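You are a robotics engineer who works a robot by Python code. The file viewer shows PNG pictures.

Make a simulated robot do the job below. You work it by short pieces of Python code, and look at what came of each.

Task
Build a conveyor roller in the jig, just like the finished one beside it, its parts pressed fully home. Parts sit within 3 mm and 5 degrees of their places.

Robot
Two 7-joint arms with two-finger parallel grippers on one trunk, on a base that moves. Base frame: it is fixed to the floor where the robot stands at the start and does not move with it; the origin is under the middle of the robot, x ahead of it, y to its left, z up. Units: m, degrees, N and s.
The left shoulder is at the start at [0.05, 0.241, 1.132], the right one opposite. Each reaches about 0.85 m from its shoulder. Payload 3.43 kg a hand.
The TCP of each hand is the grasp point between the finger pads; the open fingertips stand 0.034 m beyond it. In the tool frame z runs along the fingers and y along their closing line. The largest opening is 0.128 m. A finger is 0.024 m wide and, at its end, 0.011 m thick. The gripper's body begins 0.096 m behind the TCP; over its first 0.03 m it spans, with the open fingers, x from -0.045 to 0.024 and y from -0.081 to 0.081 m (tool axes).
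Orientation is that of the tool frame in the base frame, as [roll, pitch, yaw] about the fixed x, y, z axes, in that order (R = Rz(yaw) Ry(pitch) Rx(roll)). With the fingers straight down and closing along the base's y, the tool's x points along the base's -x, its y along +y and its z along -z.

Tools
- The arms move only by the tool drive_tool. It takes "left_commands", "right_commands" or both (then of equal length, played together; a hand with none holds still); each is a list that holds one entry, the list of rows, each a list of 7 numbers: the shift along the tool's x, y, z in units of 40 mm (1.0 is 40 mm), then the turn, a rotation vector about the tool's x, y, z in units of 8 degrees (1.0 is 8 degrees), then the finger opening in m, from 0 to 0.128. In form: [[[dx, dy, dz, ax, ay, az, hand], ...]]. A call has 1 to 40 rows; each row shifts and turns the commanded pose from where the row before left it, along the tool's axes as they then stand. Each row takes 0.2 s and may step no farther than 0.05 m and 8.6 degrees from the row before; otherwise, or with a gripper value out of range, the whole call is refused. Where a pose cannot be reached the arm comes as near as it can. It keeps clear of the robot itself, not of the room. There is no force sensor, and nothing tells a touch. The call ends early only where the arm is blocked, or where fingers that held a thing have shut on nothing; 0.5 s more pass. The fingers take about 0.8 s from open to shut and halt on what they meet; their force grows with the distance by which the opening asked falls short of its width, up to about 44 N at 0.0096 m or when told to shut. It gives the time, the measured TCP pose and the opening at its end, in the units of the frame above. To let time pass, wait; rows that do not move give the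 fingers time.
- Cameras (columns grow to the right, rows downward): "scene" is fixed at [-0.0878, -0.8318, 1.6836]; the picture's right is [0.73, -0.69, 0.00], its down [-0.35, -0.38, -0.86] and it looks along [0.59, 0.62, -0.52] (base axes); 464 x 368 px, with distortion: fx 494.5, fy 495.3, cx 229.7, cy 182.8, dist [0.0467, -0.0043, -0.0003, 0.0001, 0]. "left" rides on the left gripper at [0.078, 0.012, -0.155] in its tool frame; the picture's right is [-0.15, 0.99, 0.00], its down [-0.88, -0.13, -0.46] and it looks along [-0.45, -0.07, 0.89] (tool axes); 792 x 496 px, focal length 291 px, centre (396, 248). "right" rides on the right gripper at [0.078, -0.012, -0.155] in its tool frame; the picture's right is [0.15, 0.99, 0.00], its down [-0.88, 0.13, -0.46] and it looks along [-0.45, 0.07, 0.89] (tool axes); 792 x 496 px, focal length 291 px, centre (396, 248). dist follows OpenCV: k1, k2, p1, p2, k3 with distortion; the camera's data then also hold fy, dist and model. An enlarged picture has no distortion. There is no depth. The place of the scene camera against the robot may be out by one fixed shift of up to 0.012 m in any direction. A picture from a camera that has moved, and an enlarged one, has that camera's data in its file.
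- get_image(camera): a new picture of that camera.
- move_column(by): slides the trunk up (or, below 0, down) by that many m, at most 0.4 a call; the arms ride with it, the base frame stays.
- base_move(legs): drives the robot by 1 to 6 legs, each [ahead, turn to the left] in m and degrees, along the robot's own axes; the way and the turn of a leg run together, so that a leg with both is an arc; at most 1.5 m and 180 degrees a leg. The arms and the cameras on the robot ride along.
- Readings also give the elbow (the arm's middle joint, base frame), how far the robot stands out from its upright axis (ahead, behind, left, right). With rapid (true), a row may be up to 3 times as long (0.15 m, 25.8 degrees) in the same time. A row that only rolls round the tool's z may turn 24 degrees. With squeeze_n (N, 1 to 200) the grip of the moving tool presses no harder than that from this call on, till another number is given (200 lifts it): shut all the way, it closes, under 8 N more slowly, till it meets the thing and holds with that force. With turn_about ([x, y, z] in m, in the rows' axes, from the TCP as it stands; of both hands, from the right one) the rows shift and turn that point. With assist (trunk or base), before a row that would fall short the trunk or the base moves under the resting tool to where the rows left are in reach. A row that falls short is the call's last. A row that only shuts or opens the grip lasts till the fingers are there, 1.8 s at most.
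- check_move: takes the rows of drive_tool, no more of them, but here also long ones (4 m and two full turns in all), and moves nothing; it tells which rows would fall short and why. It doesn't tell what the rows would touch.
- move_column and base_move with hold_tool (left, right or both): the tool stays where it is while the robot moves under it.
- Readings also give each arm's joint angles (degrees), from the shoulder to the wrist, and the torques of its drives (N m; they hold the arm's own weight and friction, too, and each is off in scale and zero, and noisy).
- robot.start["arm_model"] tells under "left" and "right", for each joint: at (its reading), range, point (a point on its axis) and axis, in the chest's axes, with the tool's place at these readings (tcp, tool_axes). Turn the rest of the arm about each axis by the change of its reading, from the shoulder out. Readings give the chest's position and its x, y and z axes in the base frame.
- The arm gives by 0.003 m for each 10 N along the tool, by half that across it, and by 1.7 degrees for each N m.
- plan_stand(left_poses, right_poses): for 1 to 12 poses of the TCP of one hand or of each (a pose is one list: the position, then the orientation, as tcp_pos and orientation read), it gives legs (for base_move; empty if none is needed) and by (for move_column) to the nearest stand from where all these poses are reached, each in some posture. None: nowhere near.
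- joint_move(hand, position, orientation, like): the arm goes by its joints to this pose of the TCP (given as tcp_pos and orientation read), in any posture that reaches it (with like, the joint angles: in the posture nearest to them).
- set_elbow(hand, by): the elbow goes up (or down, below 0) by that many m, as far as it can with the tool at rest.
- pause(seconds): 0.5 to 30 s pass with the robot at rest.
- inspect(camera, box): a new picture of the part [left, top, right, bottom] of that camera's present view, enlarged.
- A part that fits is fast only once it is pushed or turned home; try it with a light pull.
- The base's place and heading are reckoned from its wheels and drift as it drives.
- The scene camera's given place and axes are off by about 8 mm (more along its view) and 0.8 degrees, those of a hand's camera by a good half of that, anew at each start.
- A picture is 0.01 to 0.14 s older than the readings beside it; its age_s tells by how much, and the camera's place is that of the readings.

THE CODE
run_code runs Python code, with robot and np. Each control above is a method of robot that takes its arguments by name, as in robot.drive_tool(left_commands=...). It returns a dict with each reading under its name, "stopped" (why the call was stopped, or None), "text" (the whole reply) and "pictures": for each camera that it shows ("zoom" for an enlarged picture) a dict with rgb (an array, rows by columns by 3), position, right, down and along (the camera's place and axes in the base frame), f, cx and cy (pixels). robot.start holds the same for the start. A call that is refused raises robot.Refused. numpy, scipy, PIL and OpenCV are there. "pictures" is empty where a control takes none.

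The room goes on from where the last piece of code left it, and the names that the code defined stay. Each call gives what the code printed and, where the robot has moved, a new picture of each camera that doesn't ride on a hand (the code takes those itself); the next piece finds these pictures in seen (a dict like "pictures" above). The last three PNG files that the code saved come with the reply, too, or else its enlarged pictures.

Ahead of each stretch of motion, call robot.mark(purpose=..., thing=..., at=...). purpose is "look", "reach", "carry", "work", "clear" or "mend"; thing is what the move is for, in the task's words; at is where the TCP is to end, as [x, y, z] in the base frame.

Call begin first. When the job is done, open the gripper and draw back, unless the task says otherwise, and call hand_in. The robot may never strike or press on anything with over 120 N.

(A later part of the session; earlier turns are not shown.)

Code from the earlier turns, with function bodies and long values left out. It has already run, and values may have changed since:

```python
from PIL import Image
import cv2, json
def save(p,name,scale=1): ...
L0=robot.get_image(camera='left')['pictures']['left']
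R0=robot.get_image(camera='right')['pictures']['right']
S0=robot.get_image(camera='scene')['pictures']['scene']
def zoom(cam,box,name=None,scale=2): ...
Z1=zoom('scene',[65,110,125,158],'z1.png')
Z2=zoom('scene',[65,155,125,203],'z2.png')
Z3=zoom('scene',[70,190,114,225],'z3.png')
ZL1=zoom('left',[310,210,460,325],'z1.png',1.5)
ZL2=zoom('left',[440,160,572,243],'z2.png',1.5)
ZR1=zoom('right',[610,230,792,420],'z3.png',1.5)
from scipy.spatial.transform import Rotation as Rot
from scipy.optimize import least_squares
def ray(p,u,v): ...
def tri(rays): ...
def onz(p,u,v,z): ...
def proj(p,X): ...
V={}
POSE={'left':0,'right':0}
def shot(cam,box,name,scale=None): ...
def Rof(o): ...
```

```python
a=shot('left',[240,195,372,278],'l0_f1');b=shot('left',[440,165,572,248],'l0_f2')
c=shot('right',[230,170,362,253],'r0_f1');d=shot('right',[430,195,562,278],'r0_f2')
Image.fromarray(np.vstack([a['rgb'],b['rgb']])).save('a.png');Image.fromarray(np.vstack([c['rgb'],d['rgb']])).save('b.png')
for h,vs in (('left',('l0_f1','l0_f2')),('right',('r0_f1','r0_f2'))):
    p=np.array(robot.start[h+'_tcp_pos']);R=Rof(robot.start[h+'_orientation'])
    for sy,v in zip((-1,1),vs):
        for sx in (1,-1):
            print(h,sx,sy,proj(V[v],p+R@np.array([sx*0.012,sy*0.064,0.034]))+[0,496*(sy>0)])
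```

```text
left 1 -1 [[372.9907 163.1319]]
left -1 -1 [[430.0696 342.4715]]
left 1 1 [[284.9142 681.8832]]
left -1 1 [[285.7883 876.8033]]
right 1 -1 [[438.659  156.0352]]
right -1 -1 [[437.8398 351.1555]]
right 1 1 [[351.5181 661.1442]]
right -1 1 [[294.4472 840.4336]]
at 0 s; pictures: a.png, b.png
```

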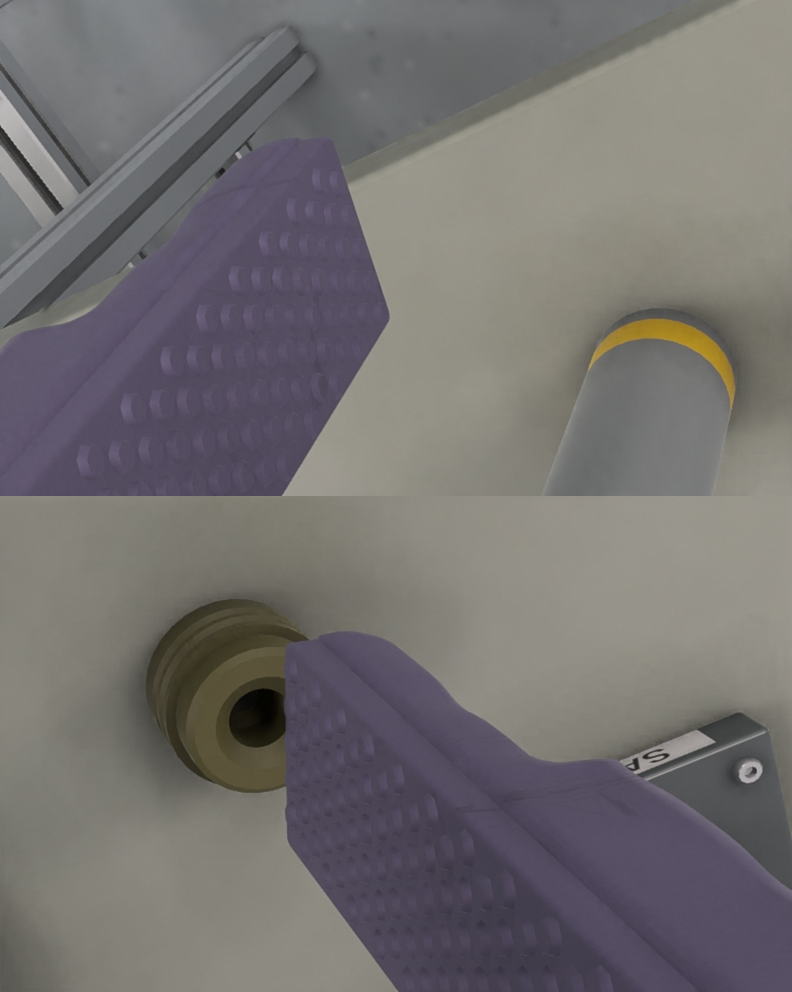

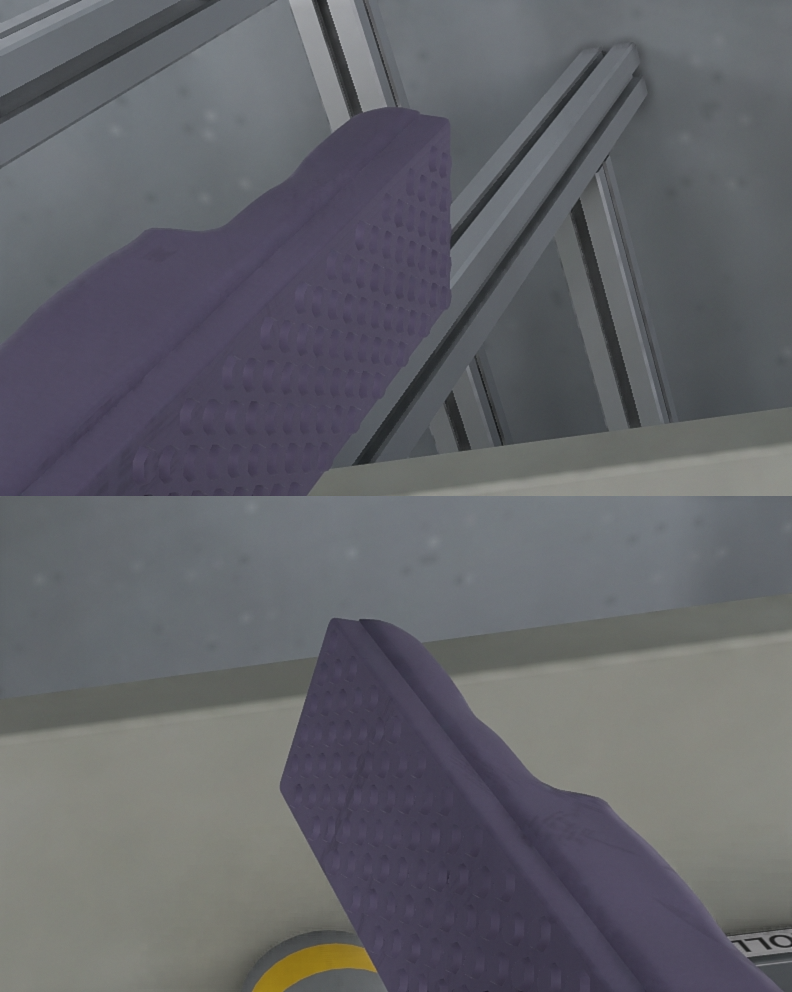

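```python
lib=r'''
from scipy.ndimage import map_coordinates, gaussian_filter
from scipy.sparse import lil_matrix
P={};PRI={};OBS={}
def par(n,v,s=None):
    if n not in P: P[n]=float(v)
    if s is not None: PRI[n]=(float(v),s)
for c,(st,sr) in dict(scene=(0.010,0.8),left=(0.004,0.45),right=(0.004,0.45)).items():
    for i in range(3): par(f'{c}.t{i}',0,st);par(f'{c}.r{i}',0,np.radians(sr))
    par(f'{c}.f',0,0.002)
def rodr(r): return cv2.Rodrigues(np.array(r,float))[0]
def cam(v,G=None):
    G=G or P.__getitem__
    p=V[v] if isinstance(v,str) else v
    c=p['cam']
    if '_M' not in p:
        M=np.stack([p['right'],p['down'],p['along']],1);U,_,Wt=np.linalg.svd(M);p['_M']=U@Wt
    M=p['_M']
    pos=p['position']+M@np.array([G(f'{c}.t{i}') for i in range(3)])
    M=M@rodr([G(f'{c}.r{i}') for i in range(3)])
    if c!='scene' and not p.get('_nopose'):
        k='%s@%d'%p['pose']
        for i in range(3): par(f'{k}.t{i}',0,0.0004);par(f'{k}.r{i}',0,np.radians(0.1))
        pos=pos+np.array([G(f'{k}.t{i}') for i in range(3)]);M=rodr([G(f'{k}.r{i}') for i in range(3)])@M
    q={k:p[k] for k in ('f','cx','cy','fy','dist') if k in p}
    q['f']=q['f']*(1+G(c+'.f'))
    if 'fy' in q: q['fy']=q['fy']*(1+G(c+'.f'))
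    q.update(position=pos,right=M[:,0],down=M[:,1],along=M[:,2]);return q
def rays(q,uv):
    uv=np.atleast_2d(uv)
    return ((uv[:,0]-q['cx'])/q['f'])[:,None]*q['right']+((uv[:,1]-q['cy'])/q['f'])[:,None]*q['down']+q['along']
def back(q,uv,z):
    d=rays(q,uv);return q['position']+d*((z-q['position'][2])/d[:,2])[:,None]
def cres(q,uv,c):
    x,y,z,r=c
    X=back(q,uv,z);a=np.arctan2(X[:,1]-y,X[:,0]-x)
    C=lambda a:np.stack([x+r*np.cos(a),y+r*np.sin(a),np.full_like(a,z)],1)
    p0=proj(q,C(a));t=proj(q,C(a+1e-3))-p0;t/=np.linalg.norm(t,axis=1)[:,None]
    e=uv-p0;return e[:,0]*t[:,1]-e[:,1]*t[:,0]
def fitc(X):
    A=np.c_[2*X[:,0],2*X[:,1],np.ones(len(X))];s=np.linalg.lstsq(A,(X[:,:2]**2).sum(1),rcond=None)[0]
    return s[0],s[1],np.sqrt(s[2]+s[0]**2+s[1]**2)
def edges(v,c,w=3,arcs=None,n=90,iters=3,thr=1.5):
    p=V[v];q=cam(v);x,y,z,r=c
    if '_g' not in p: p['_g']=gaussian_filter(p['rgb'].astype(float),(0.8,0.8,0))
    im=p['_g'];H,W=im.shape[:2]
    a=np.linspace(0,360,n,endpoint=False)
    if arcs: a=a[np.any([((a-lo)%360)<=(hi-lo) for lo,hi in arcs],0)]
    a=np.radians(a)
    for it in range(iters):
        C=lambda a:np.stack([x+r*np.cos(a),y+r*np.sin(a),np.full_like(a,z)],1)
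        p0=proj(q,C(a));t=proj(q,C(a+1e-3))-p0;t/=np.linalg.norm(t,axis=1)[:,None];nn=np.c_[t[:,1],-t[:,0]]
        ww=w if it==0 else min(w,2.0)
        s=np.arange(-ww-0.5,ww+0.51,0.25)
        pr=0
        for tt in (-1,0,1):
            S=p0[:,None]+s[None,:,None]*nn[:,None]+tt*t[:,None]
            pr=pr+np.stack([map_coordinates(im[...,k],[S[...,1],S[...,0]],order=3,mode='nearest') for k in range(3)],-1)/3
        g=np.linalg.norm(pr[:,4:]-pr[:,:-4],axis=-1);ss=s[2:-2]
        i=g.argmax(1);ok=(i>0)&(i<len(ss)-1)&(g.max(1)>thr)&(p0[:,0]>2)&(p0[:,0]<W-3)&(p0[:,1]>2)&(p0[:,1]<H-3)
        uv=(p0+ss[i][:,None]*nn)[ok]
        f=least_squares(lambda k:cres(q,uv,(k[0],k[1],z,k[2])),[x,y,r],loss='cauchy',f_scale=0.4,x_scale=1e-3)
        x,y,r=f.x
    e=f.fun;uv=uv[np.abs(e)<0.8]
    return uv,(x,y,z,r),len(uv)/len(a)
def addc(v,name,fn,seeds=None,sc=1,w=3,arcs=None,quiet=False,sig=0.4):
    c=fn(P.__getitem__)
    if seeds is not None:
        x,y,r=fitc(back(cam(v),(np.array(seeds,float)+0.5)/sc-0.5,c[2]));c=(x,y,c[2],r)
    uv,c2,fr=edges(v,c,w,arcs)
    wt=1/(sig*np.sqrt(max(len(uv),6)/6))
    OBS[(v,name)]=dict(uv=uv,fn=fn,kind='c',wt=wt,res=lambda G:cres(cam(v,G),uv+PO,fn(G))*wt)
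    if not quiet: print(v,name,np.array(c2),'inl %.2f'%fr)
PO=0.5
def addp(v,name,fn,uv,sc=1,sig=0.8,nopose=False):
    uv=(np.array(uv,float)+0.5)/sc-0.5
    vv=v
    if nopose: vv=dict(V[v]);vv['_nopose']=True
    OBS[(v,name)]=dict(uv=uv[None],fn=fn,kind='p',wt=1/sig,res=lambda G:(proj(cam(vv,G),np.array(fn(G)))[0]-uv-PO)/sig)
SD={}
def solve(iters=8,show=()):
    deps={}
    for k,o in OBS.items():
        s=set()
        def G(n): s.add(n);return P[n]
        o['res'](G);deps[k]=s
    names=sorted(set().union(*deps.values()));ix={n:i for i,n in enumerate(names)}
    G=P.__getitem__
    for it in range(iters):
        A=np.zeros((len(names),)*2);b=np.zeros(len(names));chi=0
        for k,o in OBS.items():
            r0=o['res'](G);d=list(deps[k]);J=np.zeros((len(r0),len(d)))
            for j,n in enumerate(d):
                P[n]+=1e-6;J[:,j]=(o['res'](G)-r0)/1e-6;P[n]-=1e-6
            e=r0@r0;w=1/np.sqrt(1+e/25) if it>1 else 1
            I=[ix[n] for n in d];A[np.ix_(I,I)]+=w*J.T@J;b[I]-=w*J.T@r0;chi+=e
        for n in names:
            m,s=PRI.get(n,(P[n],0.1));A[ix[n],ix[n]]+=1/s**2;b[ix[n]]-=(P[n]-m)/s**2
        dx=np.linalg.solve(A,b)
        for n in names: P[n]+=dx[ix[n]]
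        if np.abs(dx).max()<2e-6 and it>2: break
    C=np.linalg.inv(A)
    for n in names: SD[n]=np.sqrt(C[ix[n],ix[n]])
    globals()['COV']=(C,ix)
    print('chi2 %.1f obs %d'%(chi,len(OBS)))
    for k,o in OBS.items():
        r=o['res'](G)
        if r@r>12: print('  big',k,'%.1f'%(r@r),(r/o['wt'])[:2])
    pr(show)
def pr(show):
    for s in show:
        print(' '.join('%s=%.2f(%.2f)'%((n,)+((np.degrees(P[n]),np.degrees(SD[n])) if n[-3:] in('.r0','.r1','.r2','yaw') else (P[n]*1000,SD[n]*1000))) for n in sorted(SD) if n.startswith(s)))
def overlay(v,name=None,sc=1.5,extra=()):
    im=cv2.resize(V[v]['rgb'].astype(np.uint8),None,fx=sc,fy=sc,interpolation=cv2.INTER_CUBIC);q=cam(v)
    T=lambda uv:np.round(((uv+0.5)*sc-0.5)*8).astype(np.int32)
    a=np.linspace(0,2*np.pi,100)
    def dc(c,col):
        x,y,z,r=c;cv2.polylines(im,[T(proj(q,np.stack([x+r*np.cos(a),y+r*np.sin(a),np.full_like(a,z)],1))-PO)],True,col,1,cv2.LINE_AA,3)
    for (vv,n),o in OBS.items():
        if vv!=v: continue
        if o['kind']=='c': dc(o['fn'](P.__getitem__),(0,255,0))
        elif o['kind']=='p': cv2.circle(im,tuple(int(k) for k in T(proj(q,np.array(o['fn'](P.__getitem__)))[0]-PO)),24,(0,255,0),1,cv2.LINE_AA,3)
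        for u in T(o['uv']): cv2.circle(im,(int(u[0]),int(u[1])),8,(255,0,0),-1,cv2.LINE_AA,3)
    for c in extra: dc(c,(0,255,255))
    if name: Image.fromarray(im).save(name)
    return im
'''
open('lib.py','w').write(lib);exec(lib)
par('bench.z',0.79)
for n,v in {'jig.x':0.53,'jig.y':0.235,'jig.yaw':np.radians(15),'samp.x':0.55,'samp.y':0.49,'samp.yaw':np.radians(15),'hub.x':0.47,'hub.y':0.38,'tube.x':0.5,'tube.y':0.12,
  'd.scr':0.04,'d.scrh':0.024,'d.pl':0.05,'d.jigtop':0.045,'d.jigfloor':0.034,'d.jigR':0.035,'d.jigr':0.027,'d.R':0.025,'d.hubh':0.045,'d.hubfun':0.013,'d.hubtopR':0.019,'d.tubeL':0.17,'d.tuber':0.02,'d.hubbore':0.008,'d.hubboreh':0.04,'d.jighole':0.005}.items(): par(n,v)
par('fin.dy',0,0.0005);par('fin.dz',0,0.0005);par('fin.dx',0,0.0005);par('fin.w',0.0118,0.0005)
def sq(o,a,b,h,hz):
    def fn(G):
        c,s=np.cos(G(o+'.yaw')),np.sin(G(o+'.yaw'));k=G(h)
        return [G(o+'.x')+k*(a*c-b*s),G(o+'.y')+k*(a*s+b*c),G('bench.z')+(G(hz) if hz else 0)]
    return fn
scr=lambda o,a,b:sq(o,a,b,'d.scr','d.scrh')
def circ(o,hs,r): return lambda G:(G(o+'.x'),G(o+'.y'),G('bench.z')+sum(G(h) if isinstance(h,str) else h for h in hs),G(r))
def fing(p,R,op,sx,sy): return lambda G:p+R@np.array([G('fin.dx')+sx*G('fin.w'),sy*(op/2+G('fin.dy')),0.034+G('fin.dz')])
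for h,v in(('left','L0'),('right','R0')):
    R=Rof(robot.start[h+'_orientation']);p=V[v]
    print(R.T@np.stack([p['right'],p['down'],p['along']],1),R.T@(p['position']-robot.start[h+'_tcp_pos']))
```

```text
[[-0.1465 -0.8792 -0.4534]
 [ 0.9892 -0.1311 -0.0655]
 [-0.0019 -0.4582  0.8889]] [ 0.0789  0.0117 -0.1551]
[[ 0.1484 -0.879  -0.4531]
 [ 0.9889  0.1326  0.0667]
 [ 0.0015 -0.4579  0.8889]] [ 0.079  -0.011  -0.1549]
at 0 s; pictures: none, as the robot has not moved
```

```python
print(robot.get_image(camera='left')['text'])
CT={}
for h,s in (('left',1),('right',-1)):
    t=np.array([0.0784,s*0.0116,-0.1547]);al=np.array([-0.4517,-s*0.0668,0.8897]);al/=np.linalg.norm(al)
    ri=np.array([-s*0.1463,0.9892,0]);ri-=al*(ri@al);ri/=np.linalg.norm(ri)
    CT[h]=(t,np.stack([ri,np.cross(al,ri),al],1))
def toolof(v):
    p=V[v];cam(v);t,M=CT[p['cam']];R=p['_M']@M.T;return p['position']-R@t,R
pl,Rl=toolof('L0');pr_,Rr=toolof('R0')
for v,sy,pts,(p,R) in (('l0_f1',-1,[(333,140),(390,319)],(pl,Rl)),('l0_f2',1,[(286,644-496),(287.5,838-496)],(pl,Rl)),('r0_f1',-1,[(450,119),(448,309)],(pr_,Rr)),('r0_f2',1,[(332,617-496),(279.5,788-496)],(pr_,Rr))):
    for sx,uv in zip((1,-1),pts): addp(v,f'f{sx}{sy}',fing(p,R,0.128,sx,sy),uv,sig=2,nopose=True)
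addp('s_lf','f1',fing(pl,Rl,0.128,1,1),(218,334),2,1.2);addp('s_lf','f2',fing(pl,Rl,0.128,-1,1),(322,302),2,1.2)
addp('s_jig','f1',fing(pr_,Rr,0.128,1,1),(112,367),2,1.2);addp('s_jig','f2',fing(pr_,Rr,0.128,-1,1),(222,319),2,1.2)
for ab,uv in (((-1,1),(847,149)),((-1,-1),(601,253)),((1,-1),(712,455)),((1,1),(947,362))): addp('l0_jig',f'scr{ab}',scr('jig',*ab),uv,1.5)
addp('s_jig','scrFL',scr('jig',-1,1),(177,435),2);addp('s_jig','scrFR',scr('jig',-1,-1),(433,535),2)
addp('r0_samp','jscrFL',scr('jig',-1,1),(339,183),1.5)
addp('r0_samp','scrFL',scr('samp',-1,1),(864,241),1.5);addp('r0_samp','scrFR',scr('samp',-1,-1),(686,260),1.5);addp('r0_samp','scrBR',scr('samp',1,-1),(644,386),1.5)
addp('s_sampbot','scrFL',scr('samp',-1,1),(232,432),2);addp('s_sampbot','scrFR',scr('samp',-1,-1),(514,536),2)
addp('l0_hub','scrFL',scr('samp',-1,1),(1125,458),1.5)
addp('s_sampbot','cFR',sq('samp',-1,-1,'d.pl',None),(528,654),2,1.5);addp('s_sampbot','cFL',sq('samp',-1,1,'d.pl',None),(182,524),2,1.5)
addp('s_jig','cFR',sq('jig',-1,-1,'d.pl',None),(447,636),2,1.5);addp('s_jig','cFL',sq('jig',-1,1,'d.pl',None),(131,513),2,1.5)
addp('l0_jig','cFL',sq('jig',-1,1,'d.pl',None),(859,83),1.5,1.5);addp('l0_jig','cFR',sq('jig',-1,-1,'d.pl',None),(563,209),1.5,1.5)
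addp('s_hub','c',lambda G:circ('hub',['d.hubh'],'d.R')(G)[:3],(424,235),2,3);addp('l0_hub','c',lambda G:circ('hub',['d.hubh'],'d.R')(G)[:3],(395,385),1.5,3);addp('r0_samp','c',lambda G:circ('hub',['d.hubh'],'d.R')(G)[:3],(657,139),1.5,3)
solve(show=['scene.','left.','right.','fin','bench','jig','samp','hub','d.'])
```

```text
taken
chi2 11.2 obs 34
scene.f=0.08(1.95) scene.r0=-0.21(0.18) scene.r1=0.48(0.16) scene.r2=-0.83(0.13) scene.t0=-7.00(2.88) scene.t1=11.67(3.42) scene.t2=-0.98(4.48)
left.f=0.21(1.94) left.r0=0.18(0.22) left.r1=0.06(0.24) left.r2=0.36(0.09) left.t0=2.28(0.95) left.t1=3.48(0.91) left.t2=6.99(1.35)
right.f=-0.29(1.97) right.r0=-0.19(0.25) right.r1=-0.02(0.16) right.r2=0.20(0.10) right.t0=0.95(0.68) right.t1=4.89(1.05) right.t2=-6.06(1.43)
fin.dx=0.10(0.49) fin.dy=0.08(0.39) fin.dz=0.02(0.49) fin.w=11.57(0.10)
bench.z=777.58(1.98)
jig.x=577.30(1.61) jig.y=251.04(1.52) jig.yaw=16.61(0.18)
samp.x=572.70(1.76) samp.y=511.91(2.34) samp.yaw=16.71(0.28)
hub.x=475.37(1.64) hub.y=384.70(1.89)
d.R=25.00(100.00) d.hubh=44.95(1.54) d.pl=49.58(0.29) d.scr=40.17(0.15) d.scrh=21.27(0.47)
at 0 s; pictures: none, as the robot has not moved
```

```python
for n,v in {'cap.x':0.62,'cap.y':-0.22,'d.caph':0.025,'d.capring':0.0125,'d.caphole':0.005,'d.samptop':0.25,'d.sampshaft':0.265,'d.samptube':0.062,'d.band0':0.008,'d.band1':0.02,'d.capfl':0.01,
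 'sh1.x':0.74,'sh1.y':0.0,'sh2.x':0.72,'sh2.y':0.08,'d.sh1':0.24,'d.sh2':0.2,'d.sock':0.03,'d.sockR':0.012,'d.sockpl':0.005,'d.hubsh':0.03,'d.hubg0':0.01}.items(): par(n,v)
addc('l0_jig','jigR',circ('jig',['d.jigtop'],'d.jigR'),[(666,335),(780,236),(895,330),(780,435)],1.5)
addc('s_jig','jigR',circ('jig',['d.jigtop'],'d.jigR'),[(264,360),(400,270),(390,422),(500,284),(500,396)],2,arcs=[(10,260)])
addc('l0_jig','jigr',circ('jig',['d.jigtop'],'d.jigr'),[(689,338),(780,256),(872,330),(780,417)],1.5,w=2)
addc('l0_jig','tubeR',circ('tube',['d.tubeL'],'d.R'),[(181,615),(275,540),(387,620),(290,702)],1.5)
addc('l0_jig','band1',circ('tube',['d.band1'],'d.R'),[(295,298),(355,269),(420,294),(445,335)],1.5,arcs=[(100,230)])
addc('l0_jig','band0',circ('tube',['d.band0'],'d.R'),[(302,275),(362,248),(425,270),(448,308)],1.5,arcs=[(100,230)])
addc('s_jig','tubeR',circ('tube',['d.tubeL'],'d.R'),[(678,213),(740,195),(773,150),(750,113),(690,100)],2,arcs=[(-115,35)])
addc('s_sampbot','band1',circ('samp',['d.samptube','d.band1'],'d.R'),[(355,192),(450,217),(540,198),(588,165)],2,arcs=[(175,310)])
addc('s_sampbot','band0',circ('samp',['d.samptube','d.band0'],'d.R'),[(362,250),(455,275),(545,256),(594,223)],2,arcs=[(175,310)])
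addc('s_sampbot','tb',circ('samp',['d.samptube'],'d.R'),[(367,284),(460,309),(550,290),(598,258)],2,arcs=[(175,310)])
addc('s_samptop','ring',circ('samp',['d.samptop'],'d.capring'),[(314,228),(380,247),(446,215),(420,198),(335,206)],2,arcs=[(110,390)])
addc('s_samptop','capbot',circ('samp',['d.samptube','d.tubeLs'],'d.R') if par('d.tubeLs',0.17) is None else 0,[(280,303),(370,318),(460,302),(508,270)],2,arcs=[(185,310)])
addp('s_samptop','shaft',lambda G:circ('samp',['d.sampshaft'],'d.R')(G)[:3],(373,167),2,1)
addc('r0_samp','band1',circ('samp',['d.samptube','d.band1'],'d.R'),[(806,420),(825,385),(865,364),(905,362)],1.5,arcs=[(175,300)])
addc('r0_samp','band0',circ('samp',['d.samptube','d.band0'],'d.R'),[(777,398),(797,364),(835,344),(875,340)],1.5,arcs=[(175,300)])
addc('s_cap','ring',circ('cap',['d.caph'],'d.capring'),[(365,335),(450,284),(547,348),(460,400)],2)
addc('s_hub','fun',circ('hub',['d.hubh'],'d.hubfun'),[(326,245),(430,182),(523,222),(420,287)],2)
addc('l0_hub','fun',circ('hub',['d.hubh'],'d.hubfun'),[(323,390),(390,316),(390,455),(345,335)],1.5,arcs=[(165,370)])
addc('r0_samp','fun',circ('hub',['d.hubh'],'d.hubfun'),[(622,145),(660,114),(692,135),(650,167)],1.5,w=2)
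addc('s_hub','bot',circ('hub',[0],'d.R'),[(295,535),(420,581),(560,554),(630,492)],2,arcs=[(170,320)])
addc('l0_hub','bot',circ('hub',[0],'d.R'),[(220,325),(262,240),(350,199),(400,208)],1.5,arcs=[(150,280)])
addc('r0_samp','bot',circ('hub',[0],'d.R'),[(525,105),(545,68),(595,46),(620,49)],1.5,arcs=[(180,310)])
solve(show=['scene.','left.','right.','bench','jig','samp','hub','tube','cap','d.'])
Image.fromarray(np.vstack([np.hstack([overlay(v,sc=1.5) for v in r]) for r in (('s_jig','s_hub'),('s_samptop','s_sampbot'))])).save('a.png')
overlay('l0_jig','b.png');overlay('r0_samp','c.png');
```

```text
l0_jig jigR [0.5737 0.2507 0.8226 0.0337] inl 1.00
s_jig jigR [0.573  0.2445 0.8226 0.0338] inl 1.00
l0_jig jigr [0.5738 0.2507 0.8226 0.027 ] inl 0.98
l0_jig tubeR [0.5609 0.1264 0.9476 0.0242] inl 0.97
l0_jig band1 [0.5695 0.1229 0.7976 0.025 ] inl 0.94
l0_jig band0 [0.5684 0.1236 0.7856 0.025 ] inl 1.00
s_jig tubeR [0.5611 0.1104 0.9476 0.0244] inl 0.95
s_sampbot band1 [0.5724 0.5116 0.8596 0.025 ] inl 1.00
s_sampbot band0 [0.5707 0.5082 0.8476 0.025 ] inl 1.00
s_sampbot tb [0.5708 0.5083 0.8396 0.025 ] inl 1.00
s_samptop ring [0.5533 0.4725 1.0276 0.0126] inl 1.00
s_samptop capbot [0.5615 0.4889 1.0096 0.0247] inl 1.00
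r0_samp band1 [0.5722 0.5101 0.8596 0.0248] inl 1.00
r0_samp band0 [0.5707 0.507  0.8476 0.0247] inl 1.00
s_cap ring [ 0.7728 -0.167   0.8026  0.013 ] inl 1.00
s_hub fun [0.4757 0.3855 0.8225 0.014 ] inl 0.92
l0_hub fun [0.4757 0.3848 0.8225 0.0139] inl 0.96
r0_samp fun [0.4758 0.3845 0.8225 0.0139] inl 0.91
s_hub bot [0.4757 0.3856 0.7776 0.0247] inl 0.87
l0_hub bot [0.476  0.3853 0.7776 0.0251] inl 1.00
r0_samp bot [0.4759 0.3853 0.7776 0.0249] inl 1.00
chi2 68899.5 obs 56
  big ('l0_jig', 'scr(-1, 1)') 13.7 [ 2.1994 -1.977 ]
  big ('l0_jig', 'scr(-1, -1)') 22.6 [-1.1736 -3.6159]
  big ('l0_jig', 'scr(1, -1)') 59.6 [-2.2465 -5.753 ]
  big ('l0_jig', 'scr(1, 1)') 19.2 [-0.186  -3.5007]
  big ('s_jig', 'scrFL') 16.4 [ 3.1777 -0.6349]
  big ('s_jig', 'scrFR') 152.1 [8.6946 4.663 ]
  big ('r0_samp', 'jscrFL') 19.2 [-0.192   3.5042]
  big ('r0_samp', 'scrFL') 184.0 [10.7482 -1.5062]
  big ('r0_samp', 'scrBR') 14.3 [2.42   1.8206]
  big ('s_sampbot', 'scrFL') 409.0 [-13.9062  -8.2675]
  big ('s_sampbot', 'scrFR') 37.1 [-3.5894 -3.2966]
  big ('l0_hub', 'scrFL') 361.2 [-14.6296  -4.1419]
  big ('s_sampbot', 'cFL') 13.1 [-5.4071 -0.5353]
  big ('s_jig', 'cFR') 41.3 [5.2971 8.0541]
  big ('s_jig', 'cFL') 53.8 [9.9099 4.7684]
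  big ('l0_jig', 'cFR') 47.7 [ 6.9821 -7.652 ]
  big ('l0_jig', 'jigR') 35.6 [-0.9383 -1.1503]
  big ('s_jig', 'jigR') 334.0 [2.8315 2.3235]
  big ('l0_jig', 'jigr') 23.2 [-1.2443 -1.2077]
  big ('l0_jig', 'tubeR') 798.4 [-7.0579 -7.1729]
  big ('l0_jig', 'band1') 16224.8 [-14.8587 -11.5656]
  big ('l0_jig', 'band0') 14133.6 [-15.9036 -12.6524]
  big ('s_jig', 'tubeR') 17582.1 [-14.3731 -11.9512]
  big ('s_sampbot', 'band1') 24.4 [-0.7119 -0.7082]
  big ('s_sampbot', 'band0') 29.0 [0.378  0.2822]
  big ('s_sampbot', 'tb') 336.2 [-1.5103 -1.7943]
  big ('s_samptop', 'ring') 2274.2 [-10.6682 -11.3972]
  big ('s_samptop', 'capbot') 1332.2 [-11.1735 -10.3965]
  big ('s_samptop', 'shaft') 271.0 [16.4052 -1.371 ]
  big ('s_cap', 'ring') 15007.2 [23.0339 24.1738]
  big ('s_hub', 'fun') 120.5 [ 0.1943 -0.2516]
  big ('l0_hub', 'fun') 67.2 [ 0.1107 -0.1897]
  big ('r0_samp', 'fun') 24.4 [0.7631 0.9613]
  big ('s_hub', 'bot') 146.1 [0.896  1.1836]
  big ('l0_hub', 'bot') 125.1 [0.5655 1.04  ]
  big ('r0_samp', 'bot') 15.4 [0.5945 0.5874]
scene.f=-5.23(1.92) scene.r0=-0.28(0.12) scene.r1=3.36(0.10) scene.r2=-2.55(0.06) scene.t0=-57.96(1.91) scene.t1=1.32(2.58) scene.t2=-45.76(3.76)
left.f=-1.49(1.82) left.r0=-2.91(0.15) left.r1=0.45(0.15) left.r2=0.43(0.08) left.t0=1.01(0.59) left.t1=-7.00(0.70) left.t2=8.56(1.23)
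right.f=-0.36(1.94) right.r0=-1.63(0.17) right.r1=-1.50(0.15) right.r2=0.33(0.09) right.t0=6.60(0.62) right.t1=-0.06(0.79) right.t2=-4.33(1.26)
bench.z=753.01(1.71)
jig.x=610.80(1.18) jig.y=252.17(0.86) jig.yaw=16.25(0.21)
samp.x=603.87(1.27) samp.y=521.86(1.40) samp.yaw=17.67(0.29)
hub.x=503.54(1.02) hub.y=393.10(1.00)
tube.x=575.92(1.07) tube.y=123.56(0.71)
cap.x=3012.42(70.89) cap.y=1328.25(52.13)
d.R=25.05(0.12) d.band0=6.70(0.22) d.band1=21.45(0.23) d.caph=-1567.88(72.56) d.capring=607.08(79.06) d.hubfun=14.71(0.07) d.hubh=47.38(0.22) d.jigR=36.75(0.14) d.jigr=29.30(0.13) d.jigtop=47.80(0.38) d.pl=49.70(0.33) d.sampshaft=255.06(1.11) d.samptop=-39.12(36.48) d.samptube=64.71(0.40) d.scr=42.97(0.18) d.scrh=27.26(0.38) d.tubeL=195.07(0.83) d.tubeLs=167.55(0.61)
at 0 s; pictures: a.png, b.png, c.png
```

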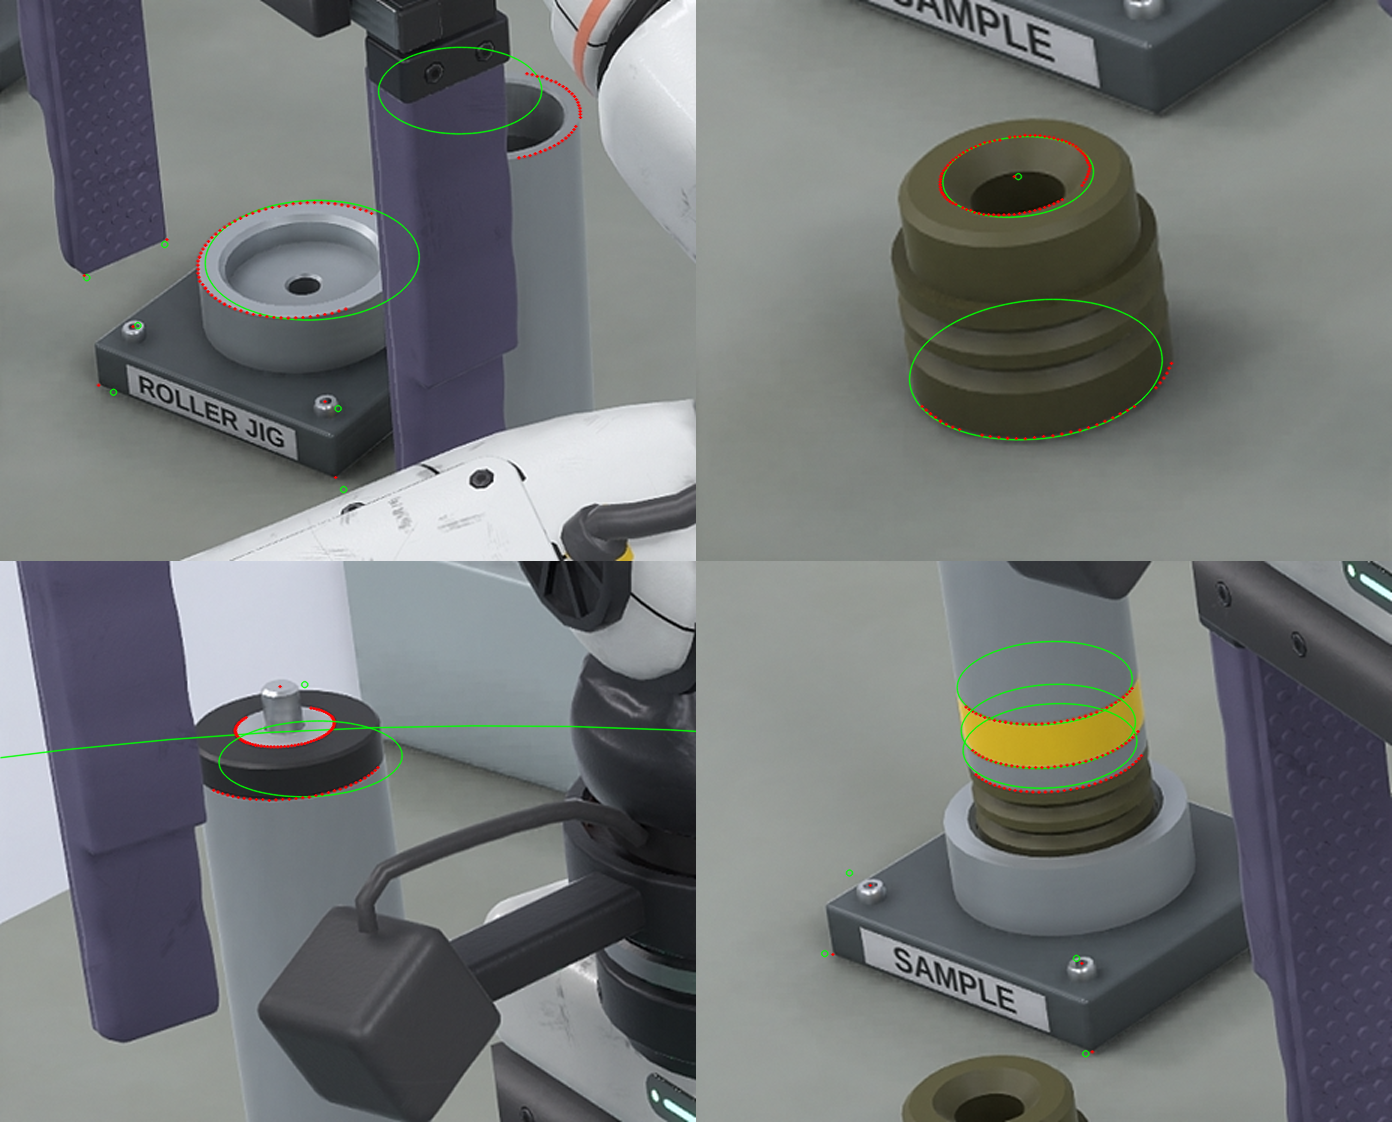

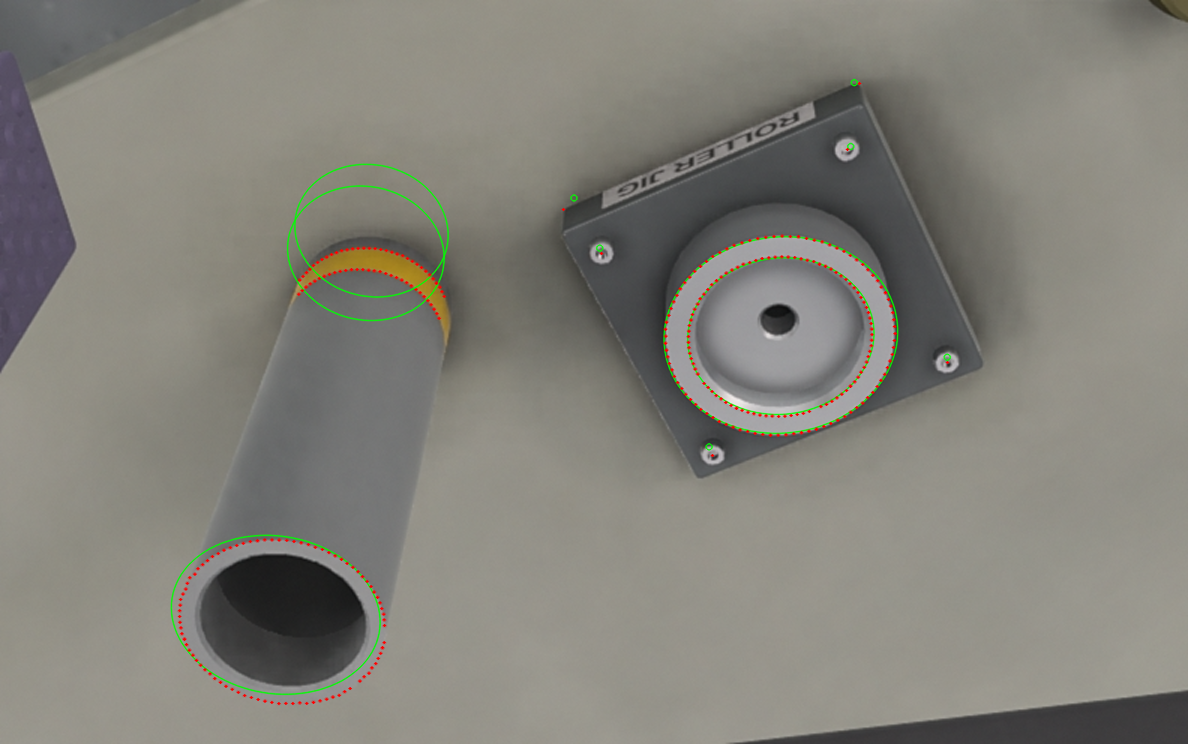

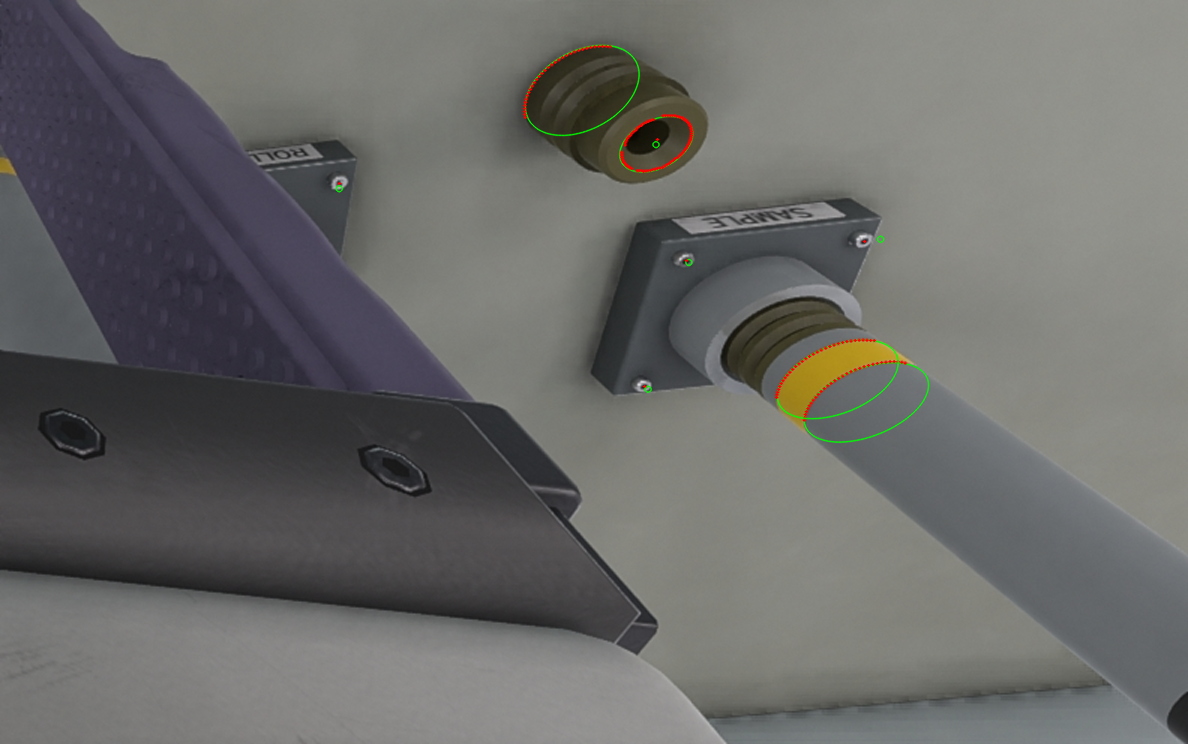

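```python
for n,(m,s) in PRI.items(): P[n]=m
P.update({'scene.r0':np.radians(-.21),'scene.r1':np.radians(.48),'scene.r2':np.radians(-.83),'scene.t0':-.007,'scene.t1':.0117,'scene.t2':-.001,
'left.r0':np.radians(.18),'left.r1':np.radians(.06),'left.r2':np.radians(.36),'left.t0':.0023,'left.t1':.0035,'left.t2':.007,
'right.r0':np.radians(-.19),'right.r2':np.radians(.2),'right.t0':.001,'right.t1':.0049,'right.t2':-.006,
'bench.z':.7776,'jig.x':.5773,'jig.y':.251,'samp.x':.5727,'samp.y':.5119,'hub.x':.4757,'hub.y':.385,'tube.x':.569,'tube.y':.123,'cap.x':.7728,'cap.y':-.167,
'd.R':.025,'d.caph':.025,'d.capring':.013,'d.hubfun':.014,'d.hubh':.045,'d.jigR':.034,'d.jigr':.027,'d.jigtop':.04,'d.sampshaft':.243,'d.samptop':.237,'d.samptube':.061,'d.scr':.04,'d.scrh':.021,'d.tubeL':.16,'d.tubeLs':.163,'d.band0':.007,'d.band1':.021})
par('d.caph',.025,0.004)
solve(show=['scene.','left.','right.','bench','jig','samp','hub','tube','cap','d.'])
Image.fromarray(np.vstack([np.hstack([overlay(v,sc=1.5) for v in r]) for r in (('s_jig','s_hub'),('s_samptop','s_sampbot'))])).save('a.png')
```

```text
chi2 41.1 obs 56
scene.f=0.72(1.91) scene.r0=-0.12(0.06) scene.r1=0.54(0.07) scene.r2=-0.96(0.04) scene.t0=-9.37(1.48) scene.t1=12.59(1.37) scene.t2=1.23(3.21)
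left.f=-0.32(1.75) left.r0=0.14(0.12) left.r1=-0.32(0.12) left.r2=0.30(0.08) left.t0=3.77(0.46) left.t1=3.49(0.65) left.t2=5.45(1.13)
right.f=-0.42(1.94) right.r0=-0.36(0.15) right.r1=-0.08(0.14) right.r2=0.16(0.08) right.t0=1.16(0.58) right.t1=4.48(0.75) right.t2=-8.00(1.14)
bench.z=779.82(1.11)
jig.x=576.68(0.83) jig.y=249.39(0.63) jig.yaw=16.60(0.17)
samp.x=571.76(0.93) samp.y=509.27(1.03) samp.yaw=16.83(0.24)
hub.x=475.52(0.75) hub.y=383.52(0.75)
tube.x=568.46(0.81) tube.y=121.99(0.55)
cap.x=772.39(3.73) cap.y=-166.12(2.84)
d.R=24.92(0.06) d.band0=7.92(0.12) d.band1=22.01(0.13) d.caph=24.83(3.54) d.capring=12.97(0.07) d.hubfun=13.94(0.05) d.hubh=44.37(0.14) d.jigR=34.06(0.09) d.jigr=27.30(0.09) d.jigtop=39.57(0.21) d.pl=49.36(0.25) d.sampshaft=241.19(0.65) d.samptop=229.45(0.48) d.samptube=59.36(0.25) d.scr=40.08(0.12) d.scrh=21.42(0.25) d.tubeL=159.96(0.43) d.tubeLs=160.07(0.38)
at 0 s; pictures: a.png
```

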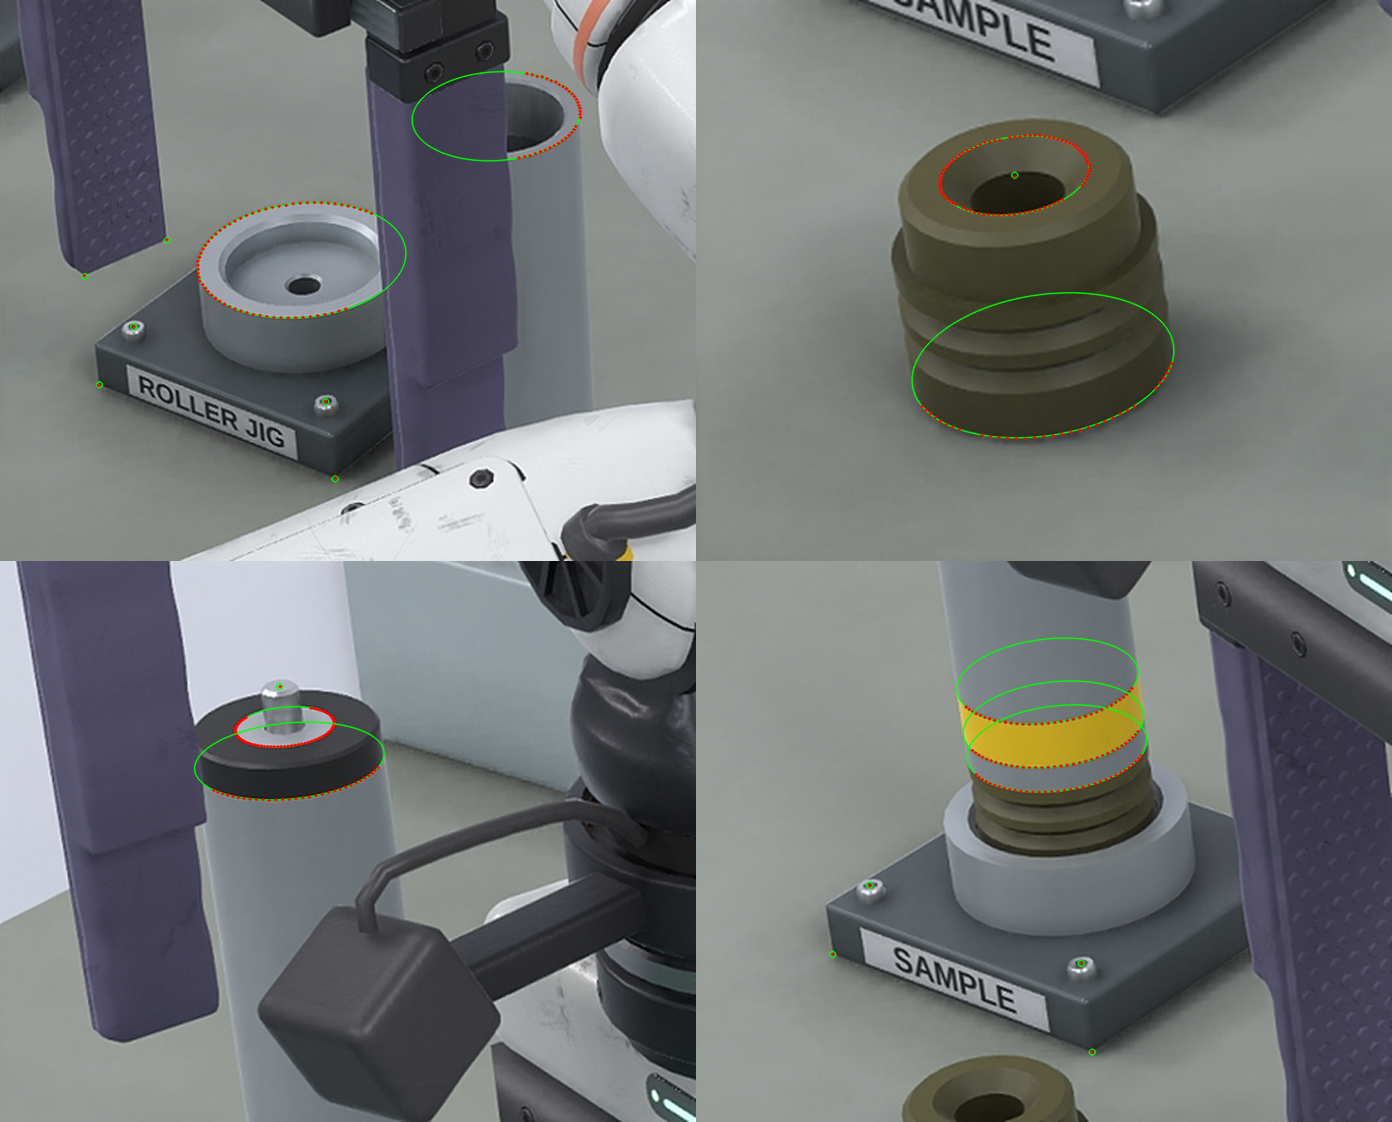

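```python
addc('s_cap','flbot',circ('cap',['d.caph',-0.010],'d.R'),[(285,420),(350,485),(460,508),(560,490),(615,440)],2,arcs=[(150,290)])
del OBS[('s_cap','flbot')]
par('d.capbotR',0.019,0.0007)
addc('s_cap','bot',circ('cap',[0],'d.capbotR'),[(318,478),(370,525),(450,540),(530,528),(572,495)],2,arcs=[(150,290)])
addc('s_cap','hole',circ('cap',['d.caph'],'d.caphole'),[(419,338),(455,318),(493,345),(458,365)],2,w=2)
addc('s_shaftbot','socktop',circ('sh1',['d.sock'],'d.sockR'),[(406,350),(450,377),(499,355),(425,372),(485,370)],2,arcs=[(110,340)],w=2)
addc('s_shaftbot','sockbot',circ('sh1',['d.sockpl'],'d.sockR'),[(403,445),(420,462),(448,468),(478,462),(494,447)],2,arcs=[(150,300)],w=2)
par('st.x',0.75);par('st.y',0.03)
addp('s_shaftbot','c0',lambda G:[G('st.x'),G('st.y'),G('bench.z')],(497,554),2);addp('s_shaftbot','c1',lambda G:[G('st.x'),G('st.y'),G('bench.z')+G('d.sockpl')],(498,537),2)
P['sh1.x'],P['sh1.y'],_=back(cam('s_shaftbot'),[452/2,351/2],0.78+0.035)[0];P['d.sock']=.035
P['sh2.x'],P['sh2.y'],_=back(cam('s_shafttop'),[301/2,690/2],0.78+0.035)[0]
cpt=lambda o,hs:(lambda G:circ(o,hs,'d.R')(G)[:3])
for n,v in {'d.sh1a':0.2,'d.sh2a':0.15,'d.shR':0.007,'d.shb':0.045,'d.sh2b':0.045}.items(): par(n,v)
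addp('s_shafttop','t1',cpt('sh1',['d.sh1']),(608,90),2);addp('s_shafttop','t2',cpt('sh2',['d.sh2']),(311,189),2)
addp('s_shafttop','s2',cpt('sh2',['d.sock']),(301,690),2,1.5)
addp('s_shafttop','a1',cpt('sh1',['d.sh1a']),(602,227),2,1.5);addp('s_shafttop','a2',cpt('sh2',['d.sh2a']),(308,321),2,1.5)
addc('s_shaftbot','shb',circ('sh1',['d.shb'],'d.shR'),[(427,324),(438,334),(454,337),(470,335),(481,325)],2,arcs=[(160,290)],w=1.5)
addc('s_jig','hole',circ('jig',['d.jigfloor'],'d.jighole'),[(378,381),(405,364),(433,378),(405,396)],2,w=1.5)
addc('l0_jig','hole',circ('jig',['d.jigfloor'],'d.jighole'),[(757,321),(778,302),(799,321),(778,340)],1.5,w=1.5)
P['d.jigfloor']=.03
solve(show=['scene.','bench','jig','samp','hub','tube','cap','sh','d.'])
b=P['bench.z']
Image.fromarray(np.vstack([np.hstack([overlay(v,sc=1.5) for v in r]) for r in (('s_jig','s_cap'),('s_shafttop','s_shaftbot'))])).save('a.png')
overlay('s_hub','b.png',2,[(P['hub.x'],P['hub.y'],b+h,r) for h,r in((0.030,0.025),(0.0444,0.019),(0.0424,0.021),(0.030,0.021))]);
```

```text
s_cap flbot [ 0.7724 -0.1659  0.7947  0.0249] inl 0.89
s_cap bot [ 0.7774 -0.1621  0.7798  0.0201] inl 1.00
s_cap hole [ 0.7725 -0.1659  0.8047  0.0052] inl 1.00
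s_shaftbot socktop [0.8339 0.0373 0.8098 0.012 ] inl 1.00
s_shaftbot sockbot [0.8308 0.0343 0.7848 0.012 ] inl 1.00
s_shaftbot shb [0.8269 0.0305 0.8248 0.0065] inl 1.00
s_jig hole [0.5732 0.2445 0.8138 0.0062] inl 0.74
l0_jig hole [0.5741 0.2493 0.8138 0.0061] inl 0.64
chi2 53.9 obs 70
scene.f=0.95(1.88) scene.r0=-0.11(0.06) scene.r1=0.52(0.07) scene.r2=-0.96(0.04) scene.t0=-9.20(1.46) scene.t1=12.88(1.36) scene.t2=1.51(3.21)
bench.z=780.08(1.10)
jig.x=576.47(0.82) jig.y=249.31(0.63) jig.yaw=16.59(0.17)
samp.x=571.58(0.93) samp.y=509.14(1.02) samp.yaw=16.84(0.24)
hub.x=475.40(0.74) hub.y=383.43(0.75)
tube.x=568.24(0.80) tube.y=121.96(0.55)
cap.x=776.94(1.19) cap.y=-162.30(0.88)
sh1.x=830.09(1.40) sh1.y=33.68(1.07) sh2.x=805.59(1.66) sh2.y=108.80(1.50)
d.R=24.93(0.06) d.band0=7.89(0.12) d.band1=21.98(0.12) d.capbotR=20.02(0.22) d.caph=20.04(0.24) d.caphole=5.23(0.06) d.capring=13.01(0.06) d.hubfun=13.93(0.05) d.hubh=44.33(0.14) d.jigR=34.04(0.09) d.jigfloor=29.72(0.21) d.jighole=6.19(0.07) d.jigr=27.29(0.09) d.jigtop=39.56(0.21) d.pl=49.33(0.25) d.sampshaft=241.07(0.65) d.samptop=229.35(0.47) d.samptube=59.37(0.25) d.scr=40.05(0.12) d.scrh=21.41(0.25) d.sh1=228.77(0.86) d.sh1a=191.88(1.09) d.sh2=180.16(1.14) d.sh2a=142.84(1.37) d.shR=6.62(0.54) d.shb=41.72(0.83) d.sock=33.17(0.70) d.sockR=11.92(0.12) d.sockpl=5.22(0.69) d.tubeL=159.87(0.42) d.tubeLs=159.95(0.37)
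at 0 s; pictures: a.png, b.png
```

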